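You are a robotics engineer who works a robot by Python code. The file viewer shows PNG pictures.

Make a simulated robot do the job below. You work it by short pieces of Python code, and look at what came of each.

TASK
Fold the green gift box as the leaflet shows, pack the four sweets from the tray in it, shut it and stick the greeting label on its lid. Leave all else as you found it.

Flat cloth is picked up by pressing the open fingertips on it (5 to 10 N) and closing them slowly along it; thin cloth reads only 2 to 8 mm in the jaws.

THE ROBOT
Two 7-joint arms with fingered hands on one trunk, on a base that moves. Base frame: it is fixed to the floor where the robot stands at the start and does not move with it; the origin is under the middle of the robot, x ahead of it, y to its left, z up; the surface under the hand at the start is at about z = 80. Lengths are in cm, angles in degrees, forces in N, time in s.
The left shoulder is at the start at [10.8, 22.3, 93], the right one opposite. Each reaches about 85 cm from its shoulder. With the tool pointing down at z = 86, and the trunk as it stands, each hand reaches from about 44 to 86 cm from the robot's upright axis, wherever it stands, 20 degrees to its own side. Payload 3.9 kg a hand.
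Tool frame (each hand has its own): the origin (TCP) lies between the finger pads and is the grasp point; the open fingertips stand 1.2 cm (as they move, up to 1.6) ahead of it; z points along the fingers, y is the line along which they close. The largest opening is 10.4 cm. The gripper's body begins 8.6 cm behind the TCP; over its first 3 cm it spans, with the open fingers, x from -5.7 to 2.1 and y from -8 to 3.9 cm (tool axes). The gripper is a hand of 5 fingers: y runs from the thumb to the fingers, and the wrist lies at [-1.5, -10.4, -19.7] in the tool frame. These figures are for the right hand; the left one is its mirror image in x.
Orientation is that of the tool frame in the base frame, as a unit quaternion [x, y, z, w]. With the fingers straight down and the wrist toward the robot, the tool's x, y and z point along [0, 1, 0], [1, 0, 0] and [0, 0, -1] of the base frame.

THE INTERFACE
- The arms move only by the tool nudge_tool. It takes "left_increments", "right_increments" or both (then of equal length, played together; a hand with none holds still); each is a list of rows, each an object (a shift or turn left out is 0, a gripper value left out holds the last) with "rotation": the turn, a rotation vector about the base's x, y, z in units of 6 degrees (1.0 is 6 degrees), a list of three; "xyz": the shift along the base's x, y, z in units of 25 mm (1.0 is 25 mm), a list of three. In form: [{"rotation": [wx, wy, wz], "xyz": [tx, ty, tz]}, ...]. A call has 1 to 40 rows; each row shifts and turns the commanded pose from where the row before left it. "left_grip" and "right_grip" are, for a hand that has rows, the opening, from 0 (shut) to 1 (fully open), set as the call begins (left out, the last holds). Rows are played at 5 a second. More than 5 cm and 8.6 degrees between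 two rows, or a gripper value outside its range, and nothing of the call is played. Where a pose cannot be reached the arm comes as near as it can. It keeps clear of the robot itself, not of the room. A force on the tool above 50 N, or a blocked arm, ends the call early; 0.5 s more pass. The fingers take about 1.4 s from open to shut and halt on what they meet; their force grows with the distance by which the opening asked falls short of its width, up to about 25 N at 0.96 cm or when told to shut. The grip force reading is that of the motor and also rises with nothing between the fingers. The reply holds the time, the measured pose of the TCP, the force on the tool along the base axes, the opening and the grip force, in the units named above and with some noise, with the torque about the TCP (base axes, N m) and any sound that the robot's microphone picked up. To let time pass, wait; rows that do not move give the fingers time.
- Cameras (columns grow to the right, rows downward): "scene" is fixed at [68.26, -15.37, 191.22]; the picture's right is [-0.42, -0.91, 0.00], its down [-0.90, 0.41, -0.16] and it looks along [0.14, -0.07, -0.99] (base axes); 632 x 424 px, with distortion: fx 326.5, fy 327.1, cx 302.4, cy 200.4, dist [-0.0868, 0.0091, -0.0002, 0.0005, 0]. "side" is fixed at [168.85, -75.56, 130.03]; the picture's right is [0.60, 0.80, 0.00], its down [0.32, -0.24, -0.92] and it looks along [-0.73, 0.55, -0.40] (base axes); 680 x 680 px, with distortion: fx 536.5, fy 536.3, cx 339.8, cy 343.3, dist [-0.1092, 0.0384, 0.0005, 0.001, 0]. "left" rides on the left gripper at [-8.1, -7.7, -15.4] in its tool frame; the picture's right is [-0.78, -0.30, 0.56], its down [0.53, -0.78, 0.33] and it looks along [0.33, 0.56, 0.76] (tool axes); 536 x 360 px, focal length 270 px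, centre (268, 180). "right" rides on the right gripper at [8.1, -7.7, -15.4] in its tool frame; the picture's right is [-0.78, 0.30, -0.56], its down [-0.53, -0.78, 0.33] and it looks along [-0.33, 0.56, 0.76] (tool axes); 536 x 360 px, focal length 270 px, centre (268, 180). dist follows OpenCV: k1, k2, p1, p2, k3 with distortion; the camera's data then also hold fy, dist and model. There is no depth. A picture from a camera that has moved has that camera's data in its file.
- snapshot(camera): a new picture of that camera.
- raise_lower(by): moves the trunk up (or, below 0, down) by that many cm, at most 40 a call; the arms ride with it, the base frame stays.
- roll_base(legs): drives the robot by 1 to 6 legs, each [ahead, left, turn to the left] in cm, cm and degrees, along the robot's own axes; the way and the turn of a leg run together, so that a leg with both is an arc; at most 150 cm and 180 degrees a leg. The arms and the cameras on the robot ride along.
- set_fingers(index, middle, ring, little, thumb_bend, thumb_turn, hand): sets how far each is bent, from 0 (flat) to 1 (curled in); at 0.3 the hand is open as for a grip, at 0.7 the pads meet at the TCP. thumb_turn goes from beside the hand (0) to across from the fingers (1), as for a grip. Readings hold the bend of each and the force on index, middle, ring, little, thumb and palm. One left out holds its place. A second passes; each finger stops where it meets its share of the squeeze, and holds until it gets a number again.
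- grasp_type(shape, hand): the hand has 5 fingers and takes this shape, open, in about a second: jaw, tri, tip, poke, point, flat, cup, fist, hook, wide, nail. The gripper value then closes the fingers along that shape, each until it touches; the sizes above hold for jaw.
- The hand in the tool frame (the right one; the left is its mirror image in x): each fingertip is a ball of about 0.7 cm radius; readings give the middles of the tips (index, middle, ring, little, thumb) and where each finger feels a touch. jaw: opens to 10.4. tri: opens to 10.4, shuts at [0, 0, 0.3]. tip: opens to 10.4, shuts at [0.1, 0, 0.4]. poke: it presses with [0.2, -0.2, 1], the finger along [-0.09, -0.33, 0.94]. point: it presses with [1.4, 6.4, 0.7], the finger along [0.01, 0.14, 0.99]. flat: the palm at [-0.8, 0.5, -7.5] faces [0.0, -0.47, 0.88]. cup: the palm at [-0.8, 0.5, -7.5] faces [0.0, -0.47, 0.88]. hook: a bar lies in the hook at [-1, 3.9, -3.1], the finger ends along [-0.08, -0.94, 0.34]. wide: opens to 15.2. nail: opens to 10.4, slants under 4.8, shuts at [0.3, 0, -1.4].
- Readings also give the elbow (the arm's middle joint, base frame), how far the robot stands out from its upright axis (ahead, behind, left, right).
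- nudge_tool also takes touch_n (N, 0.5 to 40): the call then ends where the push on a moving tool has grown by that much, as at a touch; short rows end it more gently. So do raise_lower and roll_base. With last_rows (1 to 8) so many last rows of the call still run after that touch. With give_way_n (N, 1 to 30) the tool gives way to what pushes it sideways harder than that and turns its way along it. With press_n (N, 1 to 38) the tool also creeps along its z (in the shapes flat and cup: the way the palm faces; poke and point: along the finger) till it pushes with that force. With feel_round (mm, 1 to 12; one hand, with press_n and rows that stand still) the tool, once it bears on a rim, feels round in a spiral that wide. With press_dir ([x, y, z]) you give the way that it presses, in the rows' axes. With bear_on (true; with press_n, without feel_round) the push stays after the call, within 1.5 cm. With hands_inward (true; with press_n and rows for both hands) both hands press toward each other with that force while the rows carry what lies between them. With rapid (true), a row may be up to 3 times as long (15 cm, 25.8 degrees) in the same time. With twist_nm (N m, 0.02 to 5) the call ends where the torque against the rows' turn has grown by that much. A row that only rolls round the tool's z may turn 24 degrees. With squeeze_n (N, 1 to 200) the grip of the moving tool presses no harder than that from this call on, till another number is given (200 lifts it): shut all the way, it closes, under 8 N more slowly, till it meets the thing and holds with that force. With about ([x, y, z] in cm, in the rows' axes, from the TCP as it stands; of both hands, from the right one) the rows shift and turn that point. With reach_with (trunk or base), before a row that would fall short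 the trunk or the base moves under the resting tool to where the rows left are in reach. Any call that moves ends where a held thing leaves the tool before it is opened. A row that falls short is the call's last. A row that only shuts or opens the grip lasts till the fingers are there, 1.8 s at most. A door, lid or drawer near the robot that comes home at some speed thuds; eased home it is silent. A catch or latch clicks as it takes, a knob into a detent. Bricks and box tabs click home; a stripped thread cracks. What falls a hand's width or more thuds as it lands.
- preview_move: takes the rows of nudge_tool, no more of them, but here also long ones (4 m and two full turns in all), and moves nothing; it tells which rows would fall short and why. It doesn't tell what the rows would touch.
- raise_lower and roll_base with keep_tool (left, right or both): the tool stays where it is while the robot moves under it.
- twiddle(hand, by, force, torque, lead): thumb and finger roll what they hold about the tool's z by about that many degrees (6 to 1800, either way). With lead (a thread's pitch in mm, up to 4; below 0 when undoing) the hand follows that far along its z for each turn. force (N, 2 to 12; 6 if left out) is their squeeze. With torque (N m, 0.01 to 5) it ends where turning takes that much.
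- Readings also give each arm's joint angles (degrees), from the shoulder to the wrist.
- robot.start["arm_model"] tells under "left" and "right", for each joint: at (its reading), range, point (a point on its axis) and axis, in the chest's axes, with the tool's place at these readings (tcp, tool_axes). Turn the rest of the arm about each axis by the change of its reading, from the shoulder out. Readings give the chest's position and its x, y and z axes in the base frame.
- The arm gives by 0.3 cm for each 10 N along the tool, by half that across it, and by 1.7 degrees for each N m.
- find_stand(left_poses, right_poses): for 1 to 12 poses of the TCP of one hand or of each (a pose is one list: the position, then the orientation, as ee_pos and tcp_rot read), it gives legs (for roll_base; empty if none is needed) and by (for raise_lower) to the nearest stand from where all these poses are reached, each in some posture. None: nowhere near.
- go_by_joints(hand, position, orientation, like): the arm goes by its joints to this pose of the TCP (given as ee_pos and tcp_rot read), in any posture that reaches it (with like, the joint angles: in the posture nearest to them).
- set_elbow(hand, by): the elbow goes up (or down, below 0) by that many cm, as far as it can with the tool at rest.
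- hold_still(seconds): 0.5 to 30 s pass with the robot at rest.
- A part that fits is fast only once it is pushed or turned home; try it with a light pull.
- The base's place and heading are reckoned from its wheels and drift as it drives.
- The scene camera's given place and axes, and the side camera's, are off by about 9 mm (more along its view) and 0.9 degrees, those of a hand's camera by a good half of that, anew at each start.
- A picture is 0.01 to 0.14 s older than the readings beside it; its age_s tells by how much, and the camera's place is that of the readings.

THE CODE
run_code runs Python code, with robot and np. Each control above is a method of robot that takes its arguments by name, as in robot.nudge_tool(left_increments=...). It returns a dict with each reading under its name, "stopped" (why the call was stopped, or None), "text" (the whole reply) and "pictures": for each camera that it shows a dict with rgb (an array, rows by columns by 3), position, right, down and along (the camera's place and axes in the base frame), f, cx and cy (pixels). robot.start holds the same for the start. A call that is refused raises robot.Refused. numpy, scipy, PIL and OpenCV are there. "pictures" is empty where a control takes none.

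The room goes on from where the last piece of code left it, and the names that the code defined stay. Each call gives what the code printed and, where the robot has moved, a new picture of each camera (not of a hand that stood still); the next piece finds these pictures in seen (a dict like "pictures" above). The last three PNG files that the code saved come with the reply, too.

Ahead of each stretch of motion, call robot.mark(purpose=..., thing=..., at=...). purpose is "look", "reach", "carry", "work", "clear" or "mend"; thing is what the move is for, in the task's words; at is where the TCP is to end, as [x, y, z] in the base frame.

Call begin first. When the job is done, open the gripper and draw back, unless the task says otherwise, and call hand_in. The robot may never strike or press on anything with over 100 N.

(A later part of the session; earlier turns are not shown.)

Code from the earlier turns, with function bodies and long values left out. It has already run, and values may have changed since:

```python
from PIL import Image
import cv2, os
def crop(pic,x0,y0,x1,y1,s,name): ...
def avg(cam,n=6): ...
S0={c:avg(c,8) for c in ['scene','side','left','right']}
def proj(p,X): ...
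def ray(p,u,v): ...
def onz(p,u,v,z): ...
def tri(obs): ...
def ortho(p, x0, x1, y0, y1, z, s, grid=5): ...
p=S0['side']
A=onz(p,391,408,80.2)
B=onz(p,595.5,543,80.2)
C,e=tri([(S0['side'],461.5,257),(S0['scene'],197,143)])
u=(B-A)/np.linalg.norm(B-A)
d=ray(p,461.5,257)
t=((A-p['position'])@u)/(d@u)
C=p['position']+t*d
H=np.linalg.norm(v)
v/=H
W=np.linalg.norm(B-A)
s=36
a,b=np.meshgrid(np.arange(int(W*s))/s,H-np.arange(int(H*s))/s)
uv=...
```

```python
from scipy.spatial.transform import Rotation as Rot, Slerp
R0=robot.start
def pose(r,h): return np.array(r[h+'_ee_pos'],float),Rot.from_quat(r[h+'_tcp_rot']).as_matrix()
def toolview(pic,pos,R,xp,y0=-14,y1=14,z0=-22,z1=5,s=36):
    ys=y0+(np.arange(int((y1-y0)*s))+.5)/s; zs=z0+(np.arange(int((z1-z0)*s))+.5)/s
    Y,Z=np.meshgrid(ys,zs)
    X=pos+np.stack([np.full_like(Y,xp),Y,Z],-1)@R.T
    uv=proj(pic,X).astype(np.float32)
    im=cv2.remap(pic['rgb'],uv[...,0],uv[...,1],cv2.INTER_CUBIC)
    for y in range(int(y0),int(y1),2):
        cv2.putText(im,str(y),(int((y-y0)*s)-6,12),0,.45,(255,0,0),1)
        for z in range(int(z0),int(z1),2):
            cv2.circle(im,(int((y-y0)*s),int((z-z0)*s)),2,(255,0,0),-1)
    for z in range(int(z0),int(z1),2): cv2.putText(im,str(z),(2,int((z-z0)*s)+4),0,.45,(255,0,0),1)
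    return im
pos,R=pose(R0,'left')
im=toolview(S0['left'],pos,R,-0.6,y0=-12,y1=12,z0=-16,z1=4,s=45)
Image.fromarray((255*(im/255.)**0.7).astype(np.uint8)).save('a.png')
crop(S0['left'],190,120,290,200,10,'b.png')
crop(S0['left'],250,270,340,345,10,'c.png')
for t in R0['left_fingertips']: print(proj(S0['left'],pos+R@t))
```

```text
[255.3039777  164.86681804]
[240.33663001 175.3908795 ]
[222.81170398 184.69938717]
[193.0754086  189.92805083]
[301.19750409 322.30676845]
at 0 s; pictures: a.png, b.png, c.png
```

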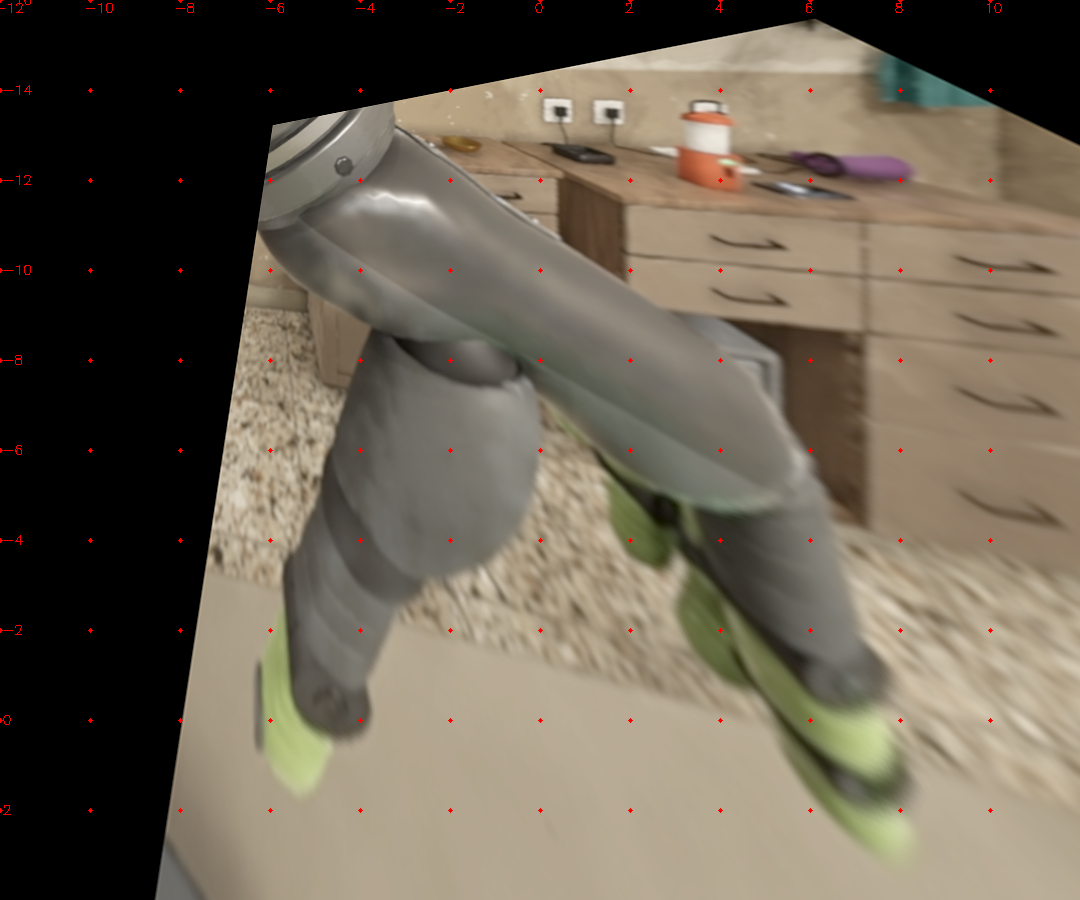

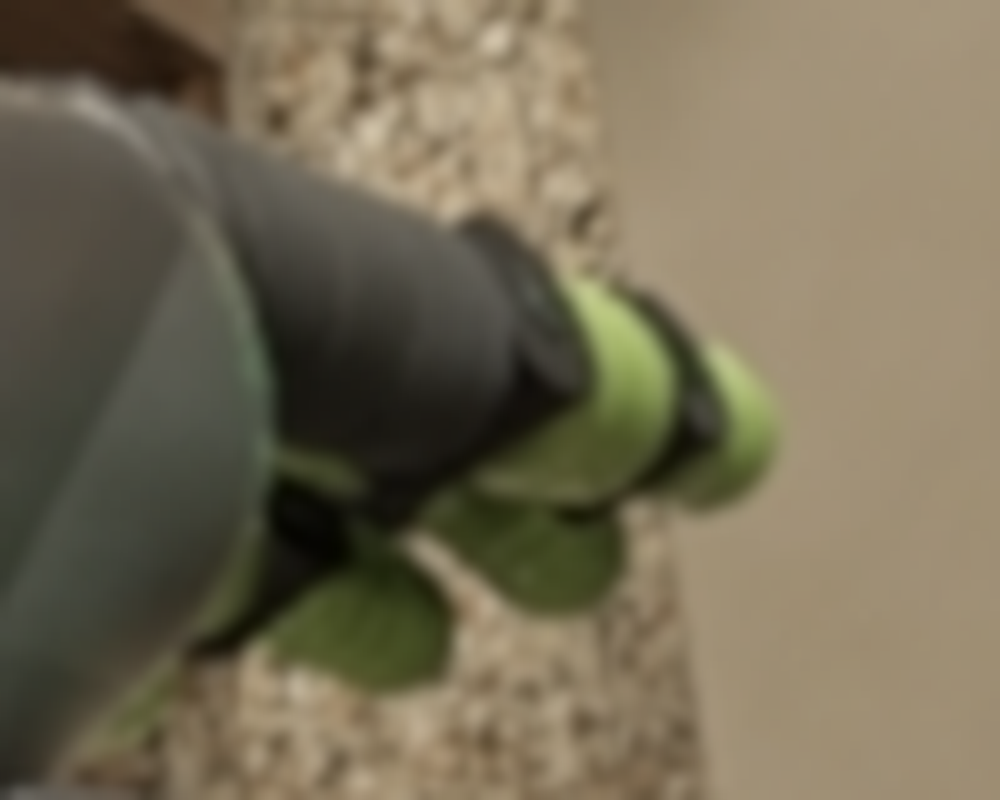

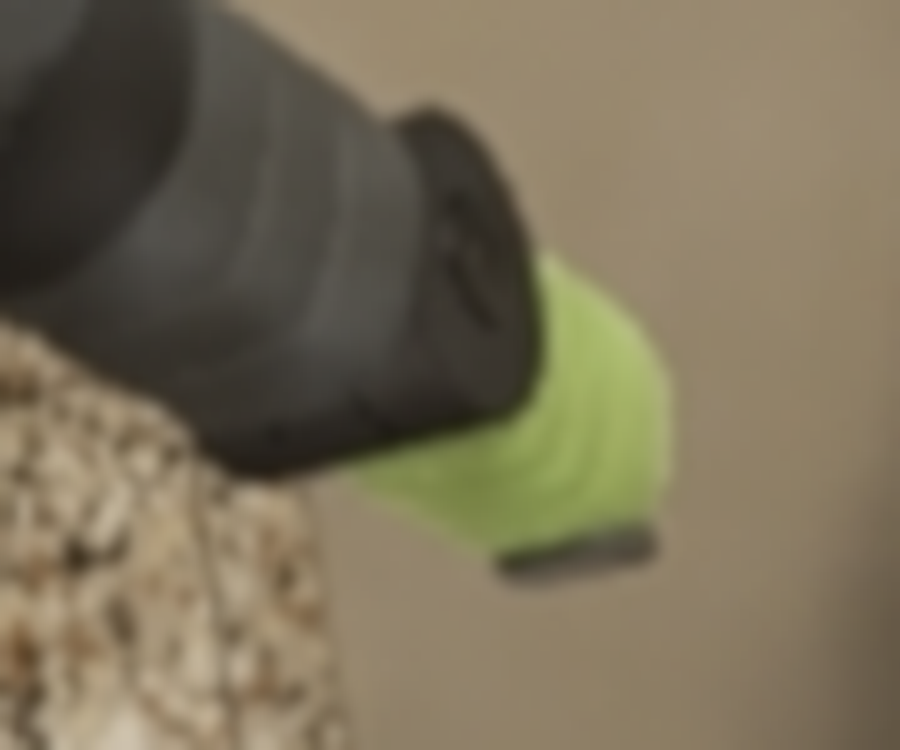

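```python
robot.mark(purpose="reach",thing="green gift box blank",at=[61.9,6.3,124])
LAST=r=robot.raise_lower(by=20)
print(r['text'])
```

```text
t: 3.1
left_ee_pos: [62.11, 6.41, 123.67]
left_tcp_rot: [0.707, 0.707, 0.001, 0.0]
left_force: [-0.1, -0.4, 0.8]
left_moment: [0.01, 0.04, -0.01]
left_gripper_width: 10.35
left_finger_force: 0.1
left_shape: jaw
left_bend: [0.3, 0.3, 0.3, 0.3, 0.3, 0.97]
left_finger forces: [0.0, 0.0, 0.0, 0.1, 0.1, 0.0]
left_fingertips: [[-0.64, 5.81, 0.29], [1.05, 5.93, 0.39], [2.78, 5.97, 0.07], [4.32, 5.66, -1.92], [-0.03, -5.95, 0.18]]
left_joint angles: [100.2, 1.6, -37.4, 55.5, 34.1, -106.3, 30.3]
left_elbow: [34.66, 22.22, 121.73]
right_ee_pos: [38.44, -31.88, 118.89]
right_tcp_rot: [0.707, 0.707, 0.002, -0.002]
right_force: [0.3, 0.0, 0.6]
right_moment: [-0.01, -0.01, 0.0]
right_gripper_width: 10.35
right_finger_force: 0.0
right_shape: jaw
right_bend: [0.3, 0.3, 0.3, 0.3, 0.3, 0.97]
right_finger forces: [0.0, 0.0, 0.0, 0.1, 0.1, 0.0]
right_fingertips: [[0.6, 5.85, 0.32], [-1.16, 5.89, 0.41], [-2.82, 5.86, 0.01], [-4.19, 5.75, -1.89], [-0.05, -5.88, 0.17]]
right_joint angles: [90.1, 65.9, -36.9, 119.0, -96.2, 110.8, -135.3]
right_elbow: [16.8, -51.82, 116.69]
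trunk travel left (down, up): [-27.5, 11.6]
robot x, y, heading: [0.06, 0.13, -0.0]
stands out: [69.7, 38.0, 29.4, 59.7]
chest position: [-1.51, -0.21, 116.54]
chest axes: [[0.9987, 0.0001, -0.0517], [0.0, 1.0, 0.0017], [0.0517, -0.0017, 0.9987]]
at 3 s; pictures: scene, right, left, side
```

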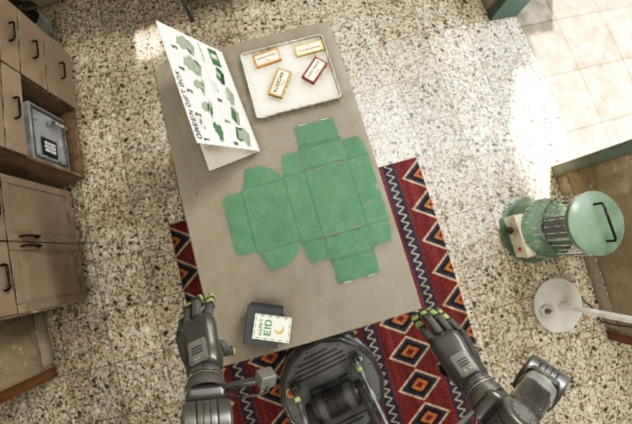

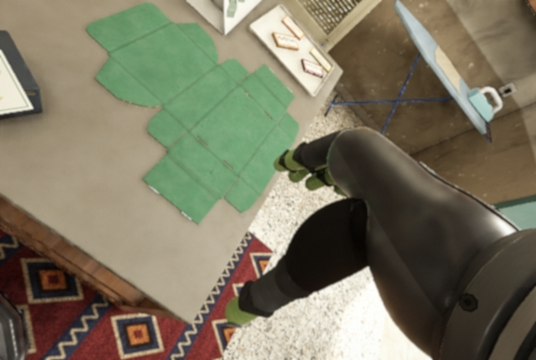

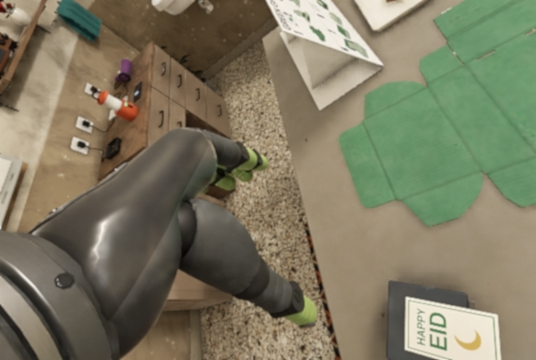

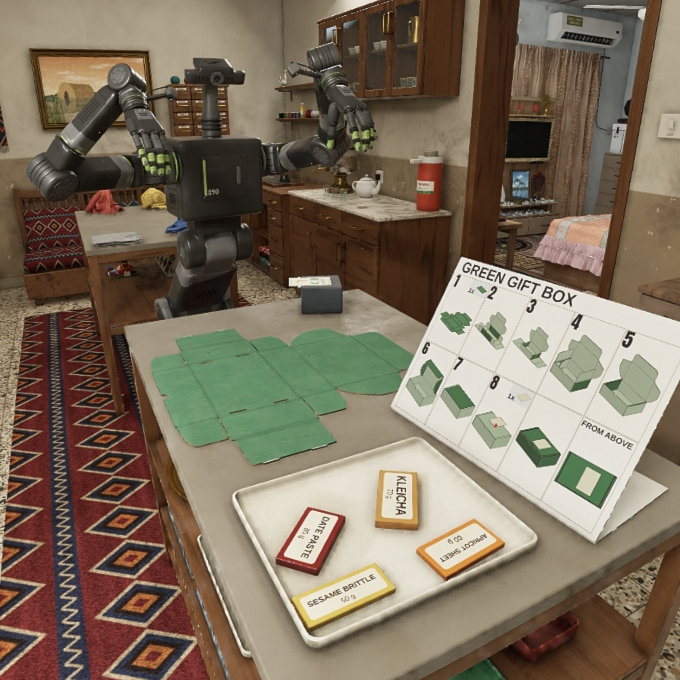

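```python
S1={c:avg(c,4) for c in ['scene','side','left','right']}
R1=r
AM=robot.start['arm_model']
def rodr(a,t):
    a=np.asarray(a,float);a=a/np.linalg.norm(a);K=np.array([[0,-a[2],a[1]],[a[2],0,-a[0]],[-a[1],a[0],0]])
    t=np.radians(t);return np.eye(3)+np.sin(t)*K+(1-np.cos(t))*K@K
def fk(h,q,full=False):
    m=AM[h];R=np.eye(3);t=np.zeros(3);pts=[];axs=[]
    for i in range(7):
        p=np.array(m['point'][i]);a=np.array(m['axis'][i])
        pts.append(R@p+t);axs.append(R@a)
        Ri=rodr(a,q[i]-m['at'][i]); t=R@(p-Ri@p)+t; R=R@Ri
    P=R@np.array(m['tcp'])+t; T=R@np.array(m['tool_axes']).T
    return (P,T,np.array(pts),np.array(axs)) if full else (P,T)
def chest(r): return np.array(r['chest position']),np.array(r['chest axes']).T
for h in ['left','right']:
    c,Rc=chest(r);P,T=fk(h,r[h+'_joint angles']);print(c+Rc@P,r[h+'_ee_pos'],np.round(Rc@T,2).tolist())
crop(S1['right'],290,0,536,200,5,'a.png')
for uv in [(325,102),(390,137),(440,55),(445,103)]: print(uv,onz(S1['right'],*uv,0))
Image.fromarray(ortho(S1['right'],45,115,-58,10,80,14)).save('b.png')
Image.fromarray(ortho(S1['left'],45,115,-58,10,80,14)).save('c.png')
```

```text
[ 61.74035212   6.50565925 123.12605295] [62.11, 6.41, 123.67] [[0.0, 1.0, 0.0], [1.0, -0.0, 0.0], [0.0, 0.0, -1.0]]
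[ 38.17114343 -31.75723375 118.4719187 ] [38.44, -31.88, 118.89] [[-0.0, 1.0, 0.0], [1.0, 0.0, 0.0], [0.0, 0.0, -1.0]]
(325, 102) [ 237.9326048  -107.57329989    0.        ]
(390, 137) [ 270.22317951 -199.64661112    0.        ]
(440, 55) [ 619.5955419  -332.57314822    0.        ]
(445, 103) [ 464.14433897 -330.88941439    0.        ]
at 3 s; pictures: a.png, b.png, c.png
```

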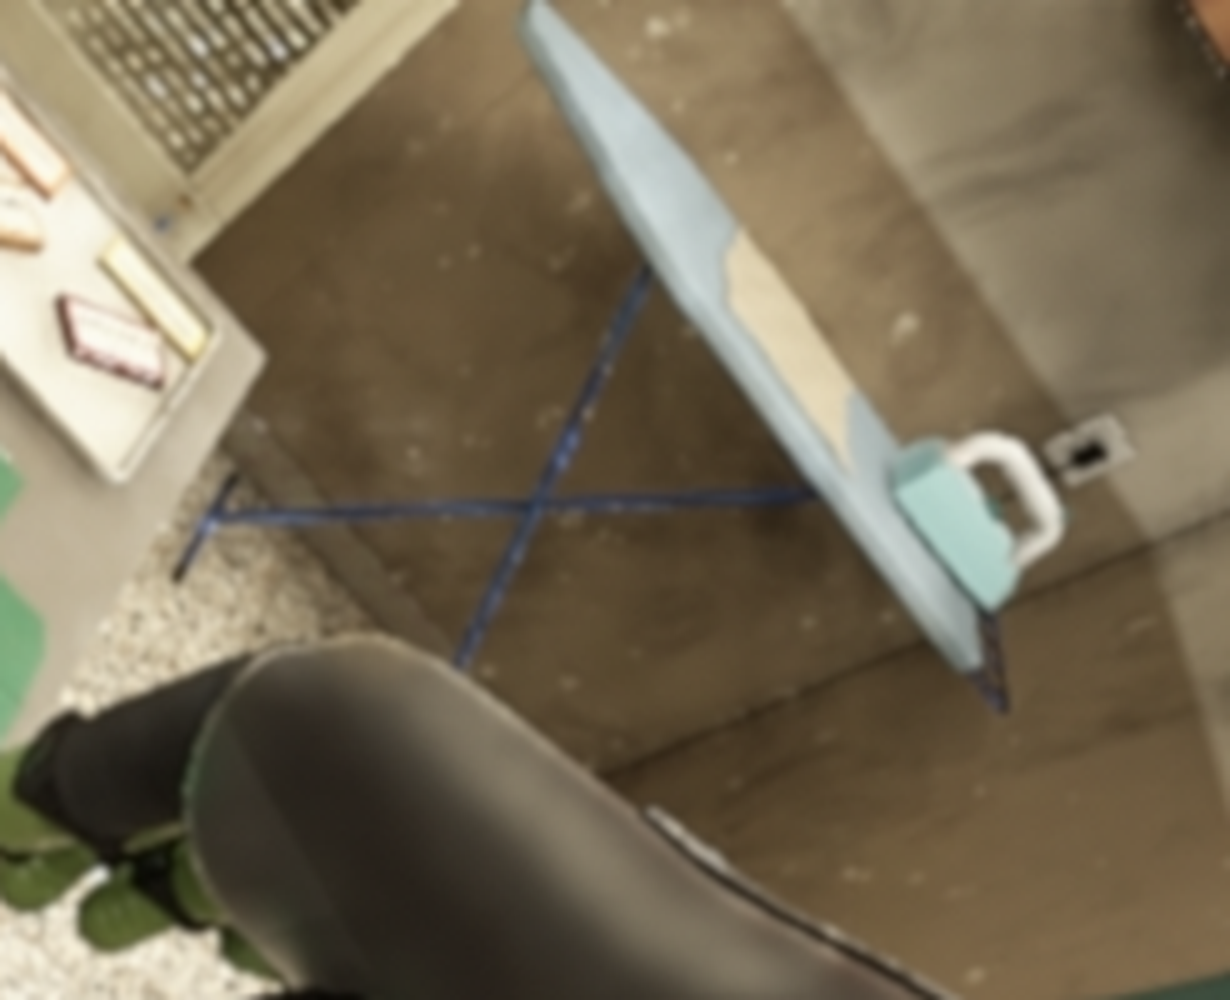

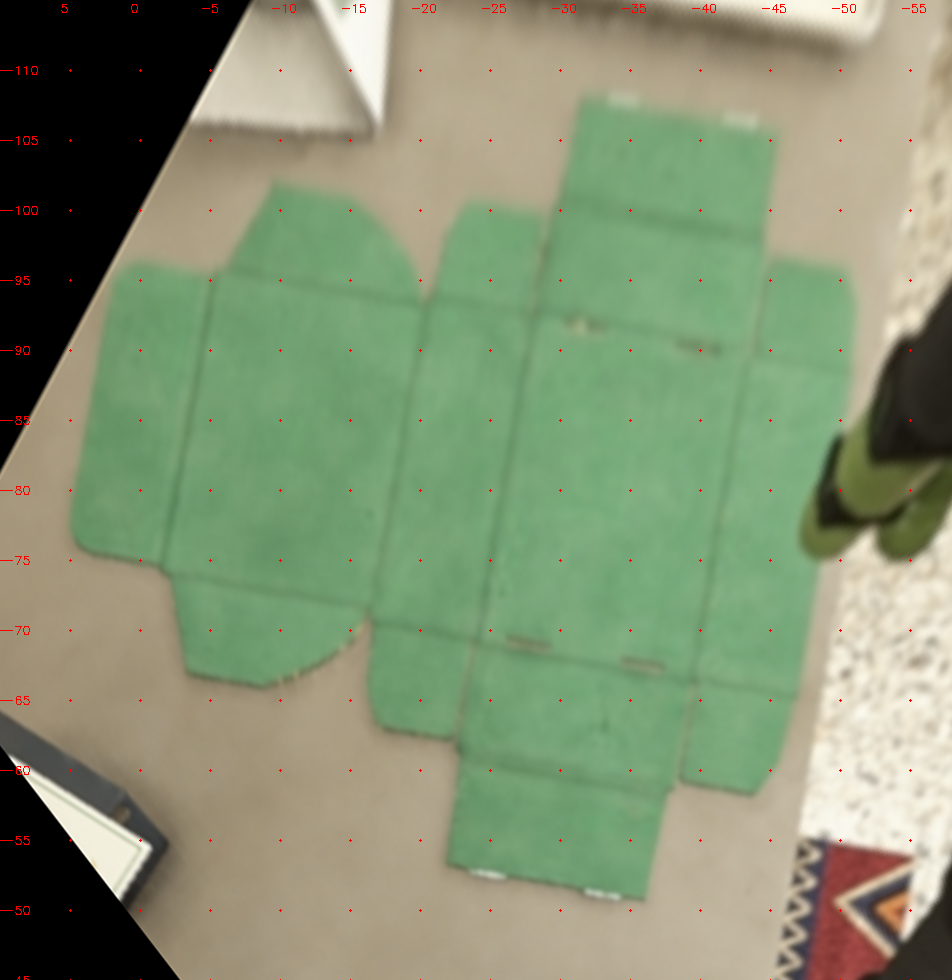

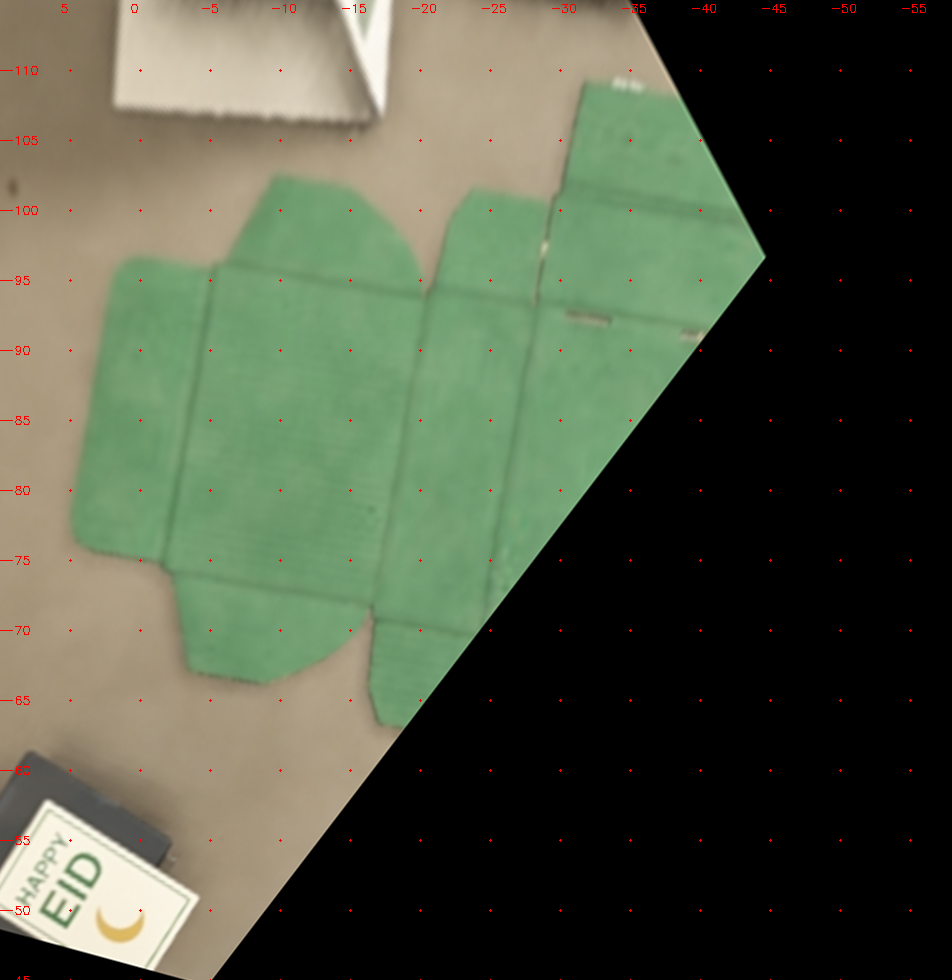

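```python
def Rz(a): return rodr([0,0,1],a)
def Rx(a): return rodr([1,0,0],a)
def Ry(a): return rodr([0,1,0],a)
BO=np.array([80.0,-33.8,80.0]); BA=80.0
def b2w(p): return BO+np.asarray(p,float)@Rz(BA).T
def w2b(p): return (np.asarray(p,float)-BO)@Rz(BA)
def orthoB(p,x0,x1,y0,y1,z,s,grid=5,O=None,A=None):
    O=BO if O is None else O; A=BA if A is None else A
    xs=x1-(np.arange(int((x1-x0)*s))+.5)/s; ys=y1-(np.arange(int((y1-y0)*s))+.5)/s
    X,Y=np.meshgrid(xs,ys,indexing='ij')
    W=O+np.stack([X,Y,np.full_like(X,z)],-1)@Rz(A).T
    uv=proj(p,W).astype(np.float32)
    uv[((W-p['position'])@p['along'])<1]=-10
    im=cv2.remap(p['rgb'],uv[...,0],uv[...,1],cv2.INTER_CUBIC)
    if grid:
        for x in np.arange(np.ceil(x0/grid)*grid,x1,grid):
            r=int((x1-x)*s); cv2.putText(im,'%g'%x,(2,r+4),0,.4,(255,0,0),1)
            for y in np.arange(np.ceil(y0/grid)*grid,y1,grid):
                cv2.circle(im,(int((y1-y)*s),r),1,(255,0,0),-1)
        for y in np.arange(np.ceil(y0/grid)*grid,y1,grid):
            c=int((y1-y)*s); cv2.putText(im,'%g'%y,(c-10,12),0,.4,(255,0,0),1)
    return im
def save(im,n): Image.fromarray(im).save(n)
save(orthoB(S1['right'],-20,40,-32,32,0.2,20),'a.png')
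save(orthoB(S1['scene'],-20,40,-32,32,0.2,20),'b.png')
crop(S1['side'],170,395,350,475,8,'c.png')
```

```text
at 3 s; pictures: a.png, b.png, c.png
```

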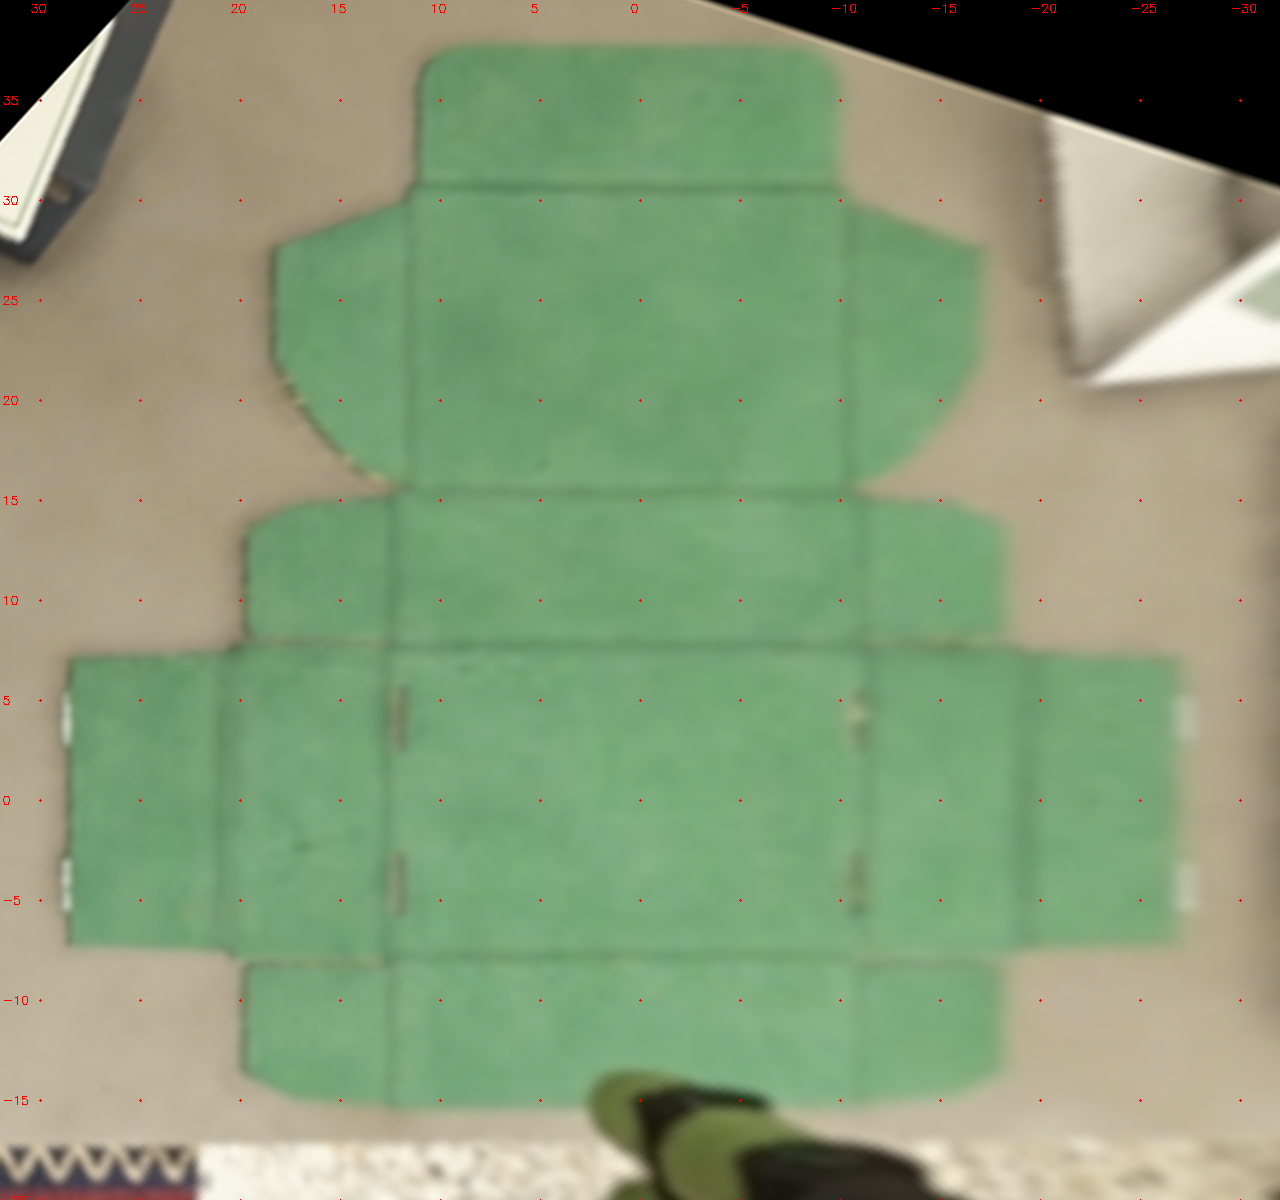

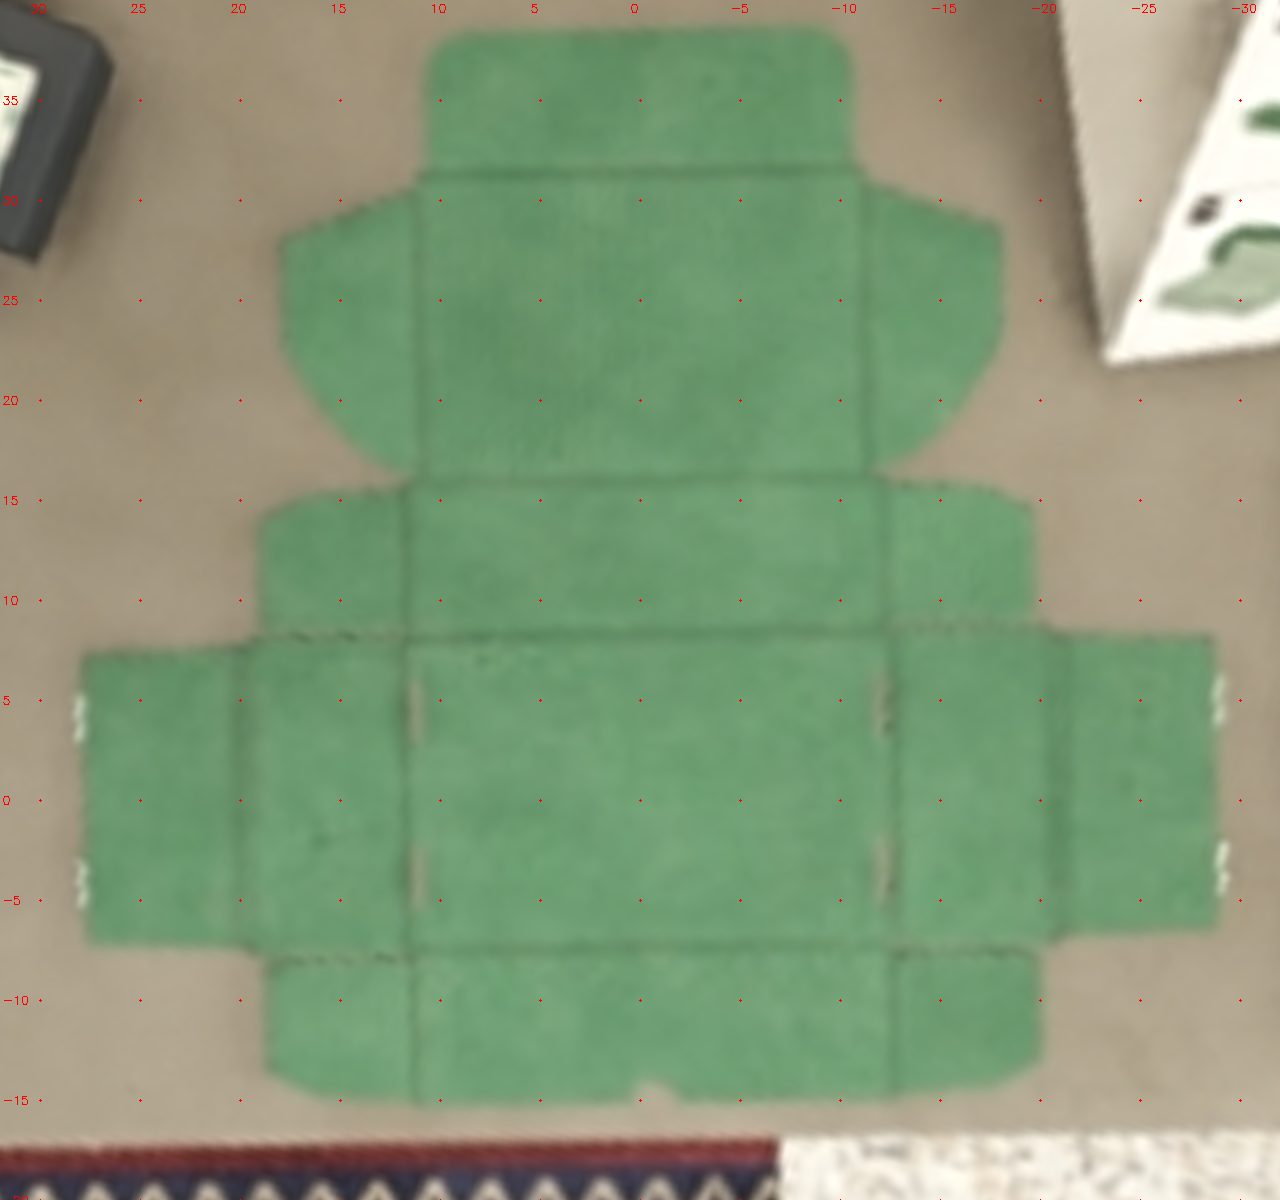

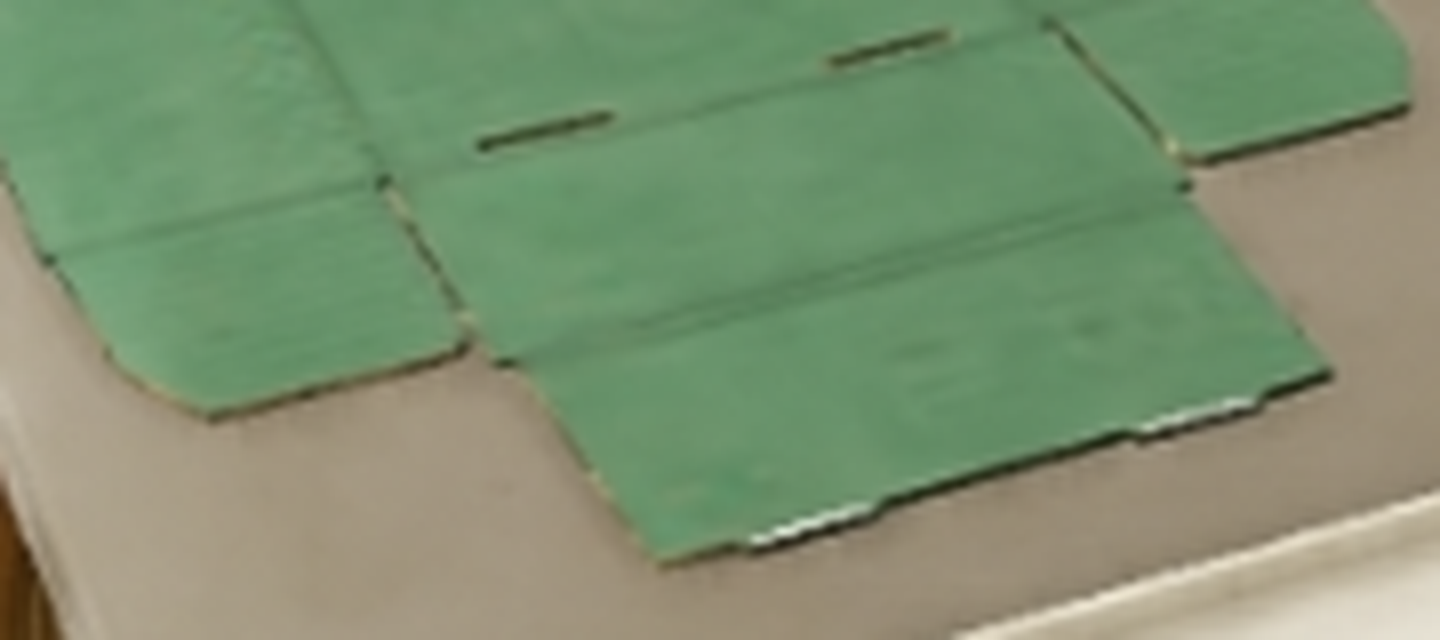

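```python
from scipy.optimize import least_squares
Rd=np.array([[0,1,0],[1,0,0],[0,0,-1.]]).T
def ori(psi,tau,roll=0):
    # y yawed by psi, z leaning toward +y by tau, then rolled about the horizontal psi-axis
    return Rz(psi)@Rx(roll)@Ry(-tau)@Rd
def mir(h,p): p=np.array(p,float); p[...,0]*=(-1 if h=='left' else 1); return p
def ik(h,P,T,q0,it=60,mid=0.02):
    rng=np.array(AM[h]['range']);q=np.clip(np.array(q0,float),rng[:,0],rng[:,1]);c=rng.mean(1);w=(rng[:,1]-rng[:,0])/2
    for k in range(it):
        p,t,pts,axs=fk(h,q,True)
        e=np.r_[P-p,20*Rot.from_matrix(T@t.T).as_rotvec()]
        J=np.vstack([np.cross(axs,p-pts).T,20*axs.T])
        u=(q-c)/w; g=-mid*u**5*5*(k<it-10)
        free=np.ones(7)
        for _ in range(2):
            Jf=J*free; Ji=Jf.T@np.linalg.inv(Jf@Jf.T+1.0*np.eye(6))
            dq=Ji@e+(np.eye(7)-Ji@Jf)@(g*free)
            bad=((q>=rng[:,1]-1e-6)&(dq>0))|((q<=rng[:,0]+1e-6)&(dq<0))
            if not bad.any(): break
            free[bad]=0
        dq=np.degrees(dq*free); dq*=min(1,15/max(1e-6,np.abs(dq).max()))
        q=np.clip(q+dq,rng[:,0],rng[:,1])
    p,t=fk(h,q); return q,np.linalg.norm(P-p),np.degrees(np.linalg.norm(Rot.from_matrix(T@t.T).as_rotvec()))
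def chestH(hh):
    a=hh/20; return np.array([7.27-8.78*a,0,94.85+21.7*a]),Ry(20.4-17.4*a)
def test(h,tipB,R,tipT,D,hh,q0,Yc=0):
    c,Rc=chestH(hh); P=np.array(tipB)+[D,Yc,80]-R@mir(h,tipT)
    return ik(h,Rc.T@(P-c),Rc.T@R,q0)
IDX=[1.3,10.2,-3.3]
qL=R1['left_joint angles'];qR=R1['right_joint angles']
def seq(h,keys,D,hh,q):
    out=[]
    for nm,tb,R,tt in keys:
        q,e,a=test(h,tb,R,tt,D,hh,q); out.append((nm,np.round(q).astype(int).tolist(),round(e,1),round(a)))
    return out
def spat(h,yaw,slope=38,fa=62): return ori(yaw+180,-(fa+90-slope))
keysL=[('down',[0,20,15],ori(0,0),[0,0,0]),('side',[0,20,15],ori(90,0),[0,0,0]),('side2',[10,20,10],ori(110,-60),[0,0,0]),
 ('dust',[25,18,1],spat('left',-55),IDX),('front',[-16,6,1],spat('left',-40),IDX),('sidewall',[0,28.5,1],spat('left',-60),IDX),('sidewall90',[0,28.5,1],spat('left',-90),IDX)]
keysR=[('holdF',[-2,-3,1],ori(0,0),[0.6,5.9,.3]),('hold45',[0,0,1],ori(45,0),[0,0,0]),('holdS',[0,0,1],ori(80,0),[0,0,0])]
for hh in [5,12,20,30]:
    print('h',hh)
    for o in seq('left',keysL,52,hh,qL)+seq('right',keysR,52,hh,qR): print('  ',o)
```

```text
h 5
   ('down', [118, 52, -73, 117, 75, -94, 62], np.float64(0.0), 0)
   ('side', [148, 22, -121, 92, 108, -110, 143], np.float64(0.0), 0)
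   ('side2', [118, 49, -90, 84, 110, -81, 145], np.float64(0.0), 0)
   ('dust', [77, 40, -46, 68, 117, -46, 123], np.float64(0.0), 0)
   ('front', [-3, 33, -27, 144, 26, -13, 172], np.float64(6.8), 21)
   ('sidewall', [-24, 147, -28, 124, 90, 78, 172], np.float64(3.5), 18)
   ('sidewall90', [-36, 147, -26, 100, 65, 95, 172], np.float64(6.2), 29)
   ('holdF', [121, 26, -100, 130, -117, 88, -74], np.float64(0.0), 0)
   ('hold45', [115, 31, -97, 110, -107, 55, -139], np.float64(0.0), 0)
   ('holdS', [125, 33, -110, 108, -89, 39, -172], np.float64(1.4), 14)
h 12
   ('down', [90, 50, -62, 116, 60, -93, 58], np.float64(0.0), 0)
   ('side', [131, 22, -121, 90, 100, -105, 146], np.float64(0.0), 0)
   ('side2', [102, 46, -89, 78, 105, -75, 140], np.float64(0.0), 0)
   ('dust', [66, 28, -35, 51, 113, -53, 108], np.float64(0.0), 0)
   ('front', [-22, 4, -11, 144, 51, -41, 131], np.float64(3.1), 9)
   ('sidewall', [14, 43, 14, 102, 110, -70, 119], np.float64(0.0), 0)
   ('sidewall90', [44, 49, -15, 69, 127, -99, 98], np.float64(0.0), 0)
   ('holdF', [102, 26, -103, 124, -132, 86, -76], np.float64(0.0), 0)
   ('hold45', [104, 28, -106, 102, -114, 45, -139], np.float64(0.0), 0)
   ('holdS', [114, 28, -120, 102, -98, 27, -172], np.float64(1.5), 15)
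h 20
   ('down', [62, 44, -51, 111, 44, -89, 50], np.float64(0.0), 0)
   ('side', [108, 21, -116, 83, 87, -104, 147], np.float64(0.0), 0)
   ('side2', [82, 40, -83, 65, 99, -71, 132], np.float64(0.0), 0)
   ('dust', [64, 15, -25, 18, 112, -60, 83], np.float64(1.4), 1)
   ('front', [-29, 2, -10, 137, 46, -42, 132], np.float64(0.0), 0)
   ('sidewall', [11, 35, 8, 86, 107, -72, 105], np.float64(0.0), 0)
   ('sidewall90', [44, 40, -21, 45, 119, -103, 81], np.float64(0.0), 0)
   ('holdF', [81, 25, -105, 112, -146, 79, -81], np.float64(0.0), 0)
   ('hold45', [89, 23, -113, 89, -117, 33, -141], np.float64(0.0), 0)
   ('holdS', [106, 6, -147, 74, -164, -24, -86], np.float64(1.7), 9)
h 30
   ('down', [39, 35, -46, 96, 30, -76, 42], np.float64(0.0), 0)
   ('side', [39, -15, -2, 64, -50, -111, 84], np.float64(0.0), 0)
   ('side2', [55, -1, 35, 31, -8, -85, 92], np.float64(0.0), 0)
   ('dust', [56, 8, 63, 2, 29, -58, 69], np.float64(8.1), 6)
   ('front', [20, -4, 77, 2, 58, -91, 13], np.float64(11.0), 35)
   ('sidewall', [43, 25, 57, 2, 42, -92, 54], np.float64(2.2), 7)
   ('sidewall90', [49, 26, 41, 2, 39, -106, 52], np.float64(4.1), 3)
   ('holdF', [62, 19, -109, 90, -155, 64, -82], np.float64(0.0), 0)
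   ('hold45', [69, 12, -118, 61, -104, 19, -160], np.float64(0.0), 0)
   ('holdS', [74, 1, -147, 43, -164, -33, -101], np.float64(0.3), 4)
at 3 s; pictures: none, as the robot has not moved
```

```python
PT=[1.4,6.3,0.0]
def best(h,tb,R,tt,D,hh,n=14,flip=False):
    rng=np.array(AM[h]['range']);sol=[]
    rs=np.random.RandomState(0)
    for i in range(n):
        q0=np.array([rs.uniform(0,110),rs.uniform(10,70),rs.uniform(-100,20),90,rs.uniform(20,110),-80,rs.uniform(-30,120)])
        q,e,a=test(h,tb,R,tt,D,hh,q0)
        if e<0.3 and a<1 and q[5]<0:
            m=np.minimum(q-rng[:,0],rng[:,1]-q).min(); sol.append((m,q))
    if not sol: return None
    m,q=max(sol,key=lambda s:s[0]); c,Rc=chestH(hh); el=c+Rc@fk(h,q,True)[2][3]
    return round(m),np.round(q).astype(int).tolist(),np.round(el).tolist()
for D,hh in [(52,12),(52,17),(55,12)]:
  print(D,hh)
  for nm,tb,R,tt in [('dustFlat45',[22,17.5,1],spat('left',-50),IDX),('dustFlat65',[24,18,1],spat('left',-65),IDX),('dustPt',[23,18,1],spat('left',-50,fa=8),PT),
    ('frontPt0',[-16,6,1],spat('left',0,fa=8),PT),('frontPt30',[-16,6,1],spat('left',-30,fa=8),PT),('frontPt45',[-16,6,1],spat('left',-45,fa=8),PT),('frontPt45top',[-5,6,6],spat('left',-45,fa=8),PT),
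    ('frontFlat45',[-16,6,1],spat('left',-45),IDX),
    ('sidePt90',[0,28.5,1],spat('left',-90,fa=8),PT),('sidePt60',[0,28.5,1],spat('left',-60,fa=8),PT),('sideFlat70',[0,28.5,1],spat('left',-70),IDX),
    ('hold',[0,0,1],ori(-85,0),[0,0,0]),('holdF',[-2,0,1],ori(0,0),[.6,5.9,.3])]:
    print('  ',nm,best('left',tb,R,tt,D,hh,n=8))
```

```text
52 12
   dustFlat45 (49, [55, 30, -26, 70, 97, -47, 123], [27.0, 38.0, 87.0])
   dustFlat65 (32, [70, 17, -4, 34, 87, -78, 98], [34.0, 32.0, 93.0])
   dustPt (30, [86, 11, -39, 34, 55, -84, 142], [38.0, 27.0, 100.0])
   frontPt0 (11, [109, 19, -101, 133, 70, -88, -64], [37.0, 31.0, 111.0])
   frontPt30 (5, [99, 30, -93, 139, 65, -85, -99], [35.0, 37.0, 106.0])
   frontPt45 (4, [94, 36, -87, 140, 66, -82, -120], [33.0, 40.0, 104.0])
   frontPt45top (25, [99, 35, -81, 119, 79, -80, -141], [34.0, 40.0, 106.0])
   frontFlat45 None
   sidePt90 (30, [82, 62, -69, 94, 102, -85, 120], [22.0, 51.0, 102.0])
   sidePt60 (16, [54, 55, -31, 106, 80, -93, 156], [21.0, 49.0, 94.0])
   sideFlat70 (40, [21, 51, 3, 92, 122, -75, 109], [12.0, 48.0, 87.0])
   hold (47, [78, 25, -69, 86, 88, -68, -31], [34.0, 34.0, 96.0])
   holdF (21, [93, 21, -94, 120, 44, -94, 99], [37.0, 32.0, 103.0])
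52 17
   dustFlat45 (46, [50, 23, -21, 56, 99, -50, 109], [27.0, 34.0, 92.0])
   dustFlat65 None
   dustPt None
   frontPt0 (16, [91, 21, -101, 128, 57, -90, -70], [35.0, 32.0, 110.0])
   frontPt30 (10, [82, 31, -93, 134, 53, -84, -106], [32.0, 38.0, 106.0])
   frontPt45 (9, [79, 37, -90, 135, 55, -79, -126], [30.0, 40.0, 105.0])
   frontPt45top (29, [90, 35, -88, 115, 72, -72, -143], [32.0, 40.0, 110.0])
   frontFlat45 (1, [24, 60, -71, 143, -34, -35, -107], [10.0, 50.0, 95.0])
   sidePt90 (34, [72, 58, -68, 88, 98, -81, 115], [21.0, 49.0, 105.0])
   sidePt60 (22, [43, 48, -28, 100, 72, -91, 150], [19.0, 46.0, 96.0])
   sideFlat70 (39, [20, 46, -3, 82, 120, -76, 101], [11.0, 46.0, 91.0])
   hold (45, [69, 22, -69, 77, 86, -64, -39], [32.0, 33.0, 99.0])
   holdF (23, [74, 21, -89, 113, 32, -92, 91], [33.0, 32.0, 101.0])
55 12
   dustFlat45 (48, [60, 25, -24, 59, 97, -50, 118], [30.0, 36.0, 89.0])
   dustFlat65 None
   dustPt None
   frontPt0 (16, [107, 21, -99, 128, 69, -88, -71], [37.0, 32.0, 110.0])
   frontPt30 (10, [97, 31, -91, 134, 65, -84, -106], [35.0, 38.0, 105.0])
   frontPt45 (9, [93, 36, -86, 135, 67, -80, -126], [33.0, 40.0, 103.0])
   frontPt45top (27, [101, 34, -84, 113, 80, -77, -145], [34.0, 39.0, 107.0])
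   frontFlat45 None
   sidePt90 (29, [84, 58, -69, 87, 101, -86, 117], [24.0, 49.0, 102.0])
   sidePt60 (19, [58, 50, -32, 99, 77, -95, 153], [23.0, 47.0, 93.0])
   sideFlat70 (40, [29, 50, -4, 85, 122, -75, 108], [15.0, 47.0, 87.0])
   hold (44, [79, 21, -68, 78, 89, -69, -36], [35.0, 33.0, 97.0])
   holdF (23, [90, 21, -91, 115, 43, -92, 93], [37.0, 32.0, 102.0])
at 3 s; pictures: none, as the robot has not moved
```

```python
def leg(p0,p1):
    d=(Rz(-p0[2])@np.array([p1[0]-p0[0],p1[1]-p0[1],0]))[:2]; th=np.radians(p1[2]-p0[2])
    if abs(th)>1e-4:
        V=np.array([[np.sin(th),-(1-np.cos(th))],[1-np.cos(th),np.sin(th)]])/th; d=np.linalg.solve(V,d)
    return [float(d[0]),float(d[1]),float(np.degrees(th))]
W=[(0.06,0.13,0),(-2,-58,0),(28,-84,0),(62,-89,15)]
legs=[leg(a,b) for a,b in zip(W,W[1:])];print(legs)
robot.mark(purpose="reach",thing="green gift box blank",at=[76,-23,124])
LAST=r=robot.roll_base(legs=legs)
print(r['text'])
```

```text
[[-2.06, -58.13, 0.0], [30.0, -26.0, 0.0], [33.1510857324355, -9.421999034046328, 14.999999999999998]]
t: 11.5
left_ee_pos: [120.55, -63.25, 123.89]
left_tcp_rot: [0.593, 0.805, 0.002, 0.0]
left_force: [0.2, 0.8, -0.3]
left_moment: [0.04, 0.01, -0.01]
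left_gripper_width: 10.35
left_finger_force: 0.1
left_shape: jaw
left_bend: [0.3, 0.3, 0.3, 0.3, 0.3, 0.97]
left_finger forces: [0.0, 0.1, 0.0, 0.0, 0.1, 0.0]
left_fingertips: [[-0.64, 5.81, 0.29], [1.05, 5.93, 0.39], [2.78, 5.97, 0.07], [4.32, 5.66, -1.92], [-0.03, -5.95, 0.18]]
left_joint angles: [100.2, 2.5, -36.9, 53.5, 34.5, -104.7, 28.7]
left_elbow: [90.2, -55.79, 122.2]
right_ee_pos: [109.64, -106.8, 119.14]
right_tcp_rot: [0.592, 0.806, 0.002, 0.001]
right_force: [-0.9, -0.5, 0.1]
right_moment: [0.04, -0.01, -0.01]
right_gripper_width: 10.38
right_finger_force: 0.0
right_shape: jaw
right_bend: [0.3, 0.3, 0.3, 0.3, 0.3, 0.97]
right_finger forces: [0.1, 0.0, 0.1, 0.0, 0.1, 0.0]
right_fingertips: [[0.6, 5.85, 0.32], [-1.16, 5.89, 0.41], [-2.82, 5.86, 0.01], [-4.19, 5.75, -1.89], [-0.05, -5.88, 0.17]]
right_joint angles: [91.7, 62.2, -38.7, 117.7, -98.1, 112.7, -134.3]
right_elbow: [97.02, -130.64, 117.14]
trunk travel left (down, up): [-27.6, 11.6]
robot x, y, heading: [63.77, -87.3, 17.5]
stands out: [69.2, 38.7, 28.7, 60.1]
chest position: [61.5, -89.73, 116.44]
chest axes: [[0.9538, 0.2977, -0.0405], [-0.2974, 0.9547, 0.0122], [0.0423, 0.0004, 0.9991]]
at 11 s; pictures: scene, right, left, side
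```

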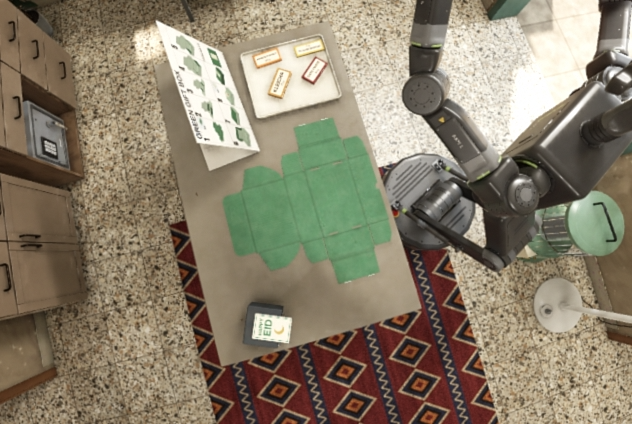

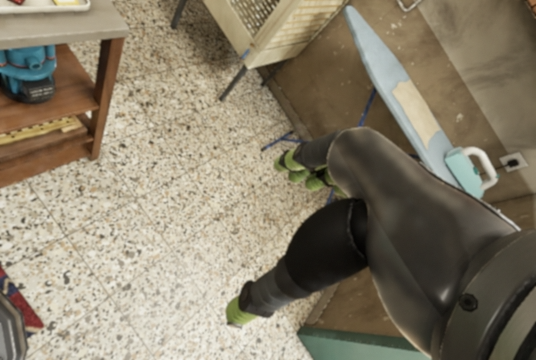

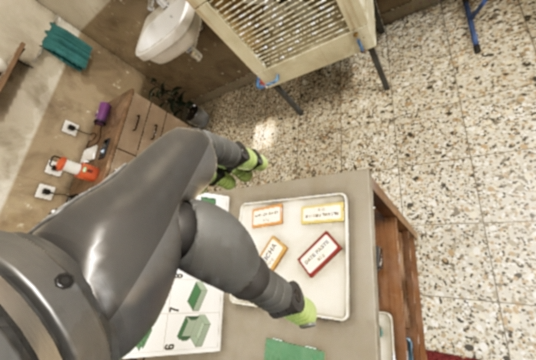

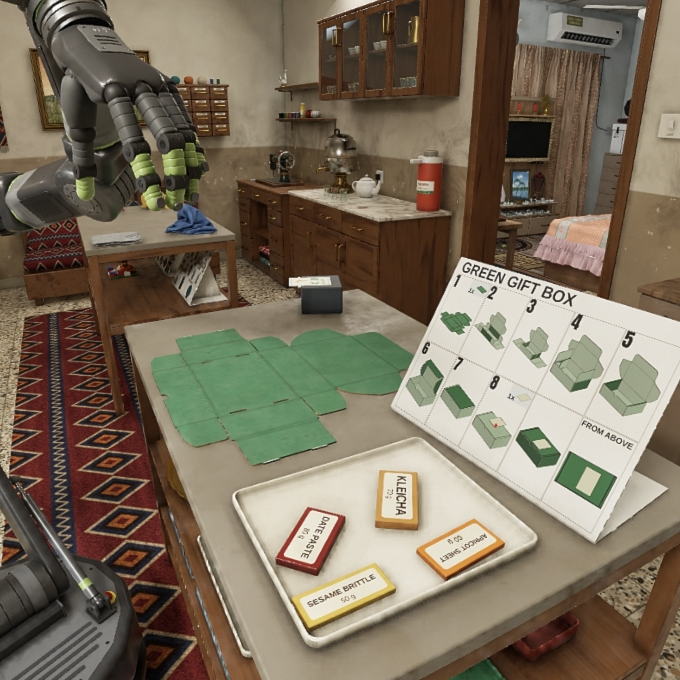

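```python
R2=r
S2={c:avg(c,4) for c in ['scene','side','left']}
im=cv2.resize(S2['side']['rgb'][100:240,50:220],None,fx=8,fy=8,interpolation=cv2.INTER_CUBIC)
pos,R=pose(r,'left')
for t in r['left_fingertips']:
    uv=proj(S2['side'],pos+R@t);print(uv);cv2.circle(im,(int((uv[0]-50+.5)*8),int((uv[1]-100+.5)*8)),4,(255,0,0),-1)
save(im,'a.png')
save(ortho(S2['left'],95,150,-65,-15,80,16),'b.png')
save(ortho(S2['scene'],20,120,-140,-40,25,8,grid=10),'c.png')
```

```text
[151.15066077 205.47078034]
[169.68626793 203.84617964]
[186.54298046 197.08403046]
[196.35564481 170.52996046]
[ 80.63216682 193.99163297]
at 11 s; pictures: a.png, b.png, c.png
```

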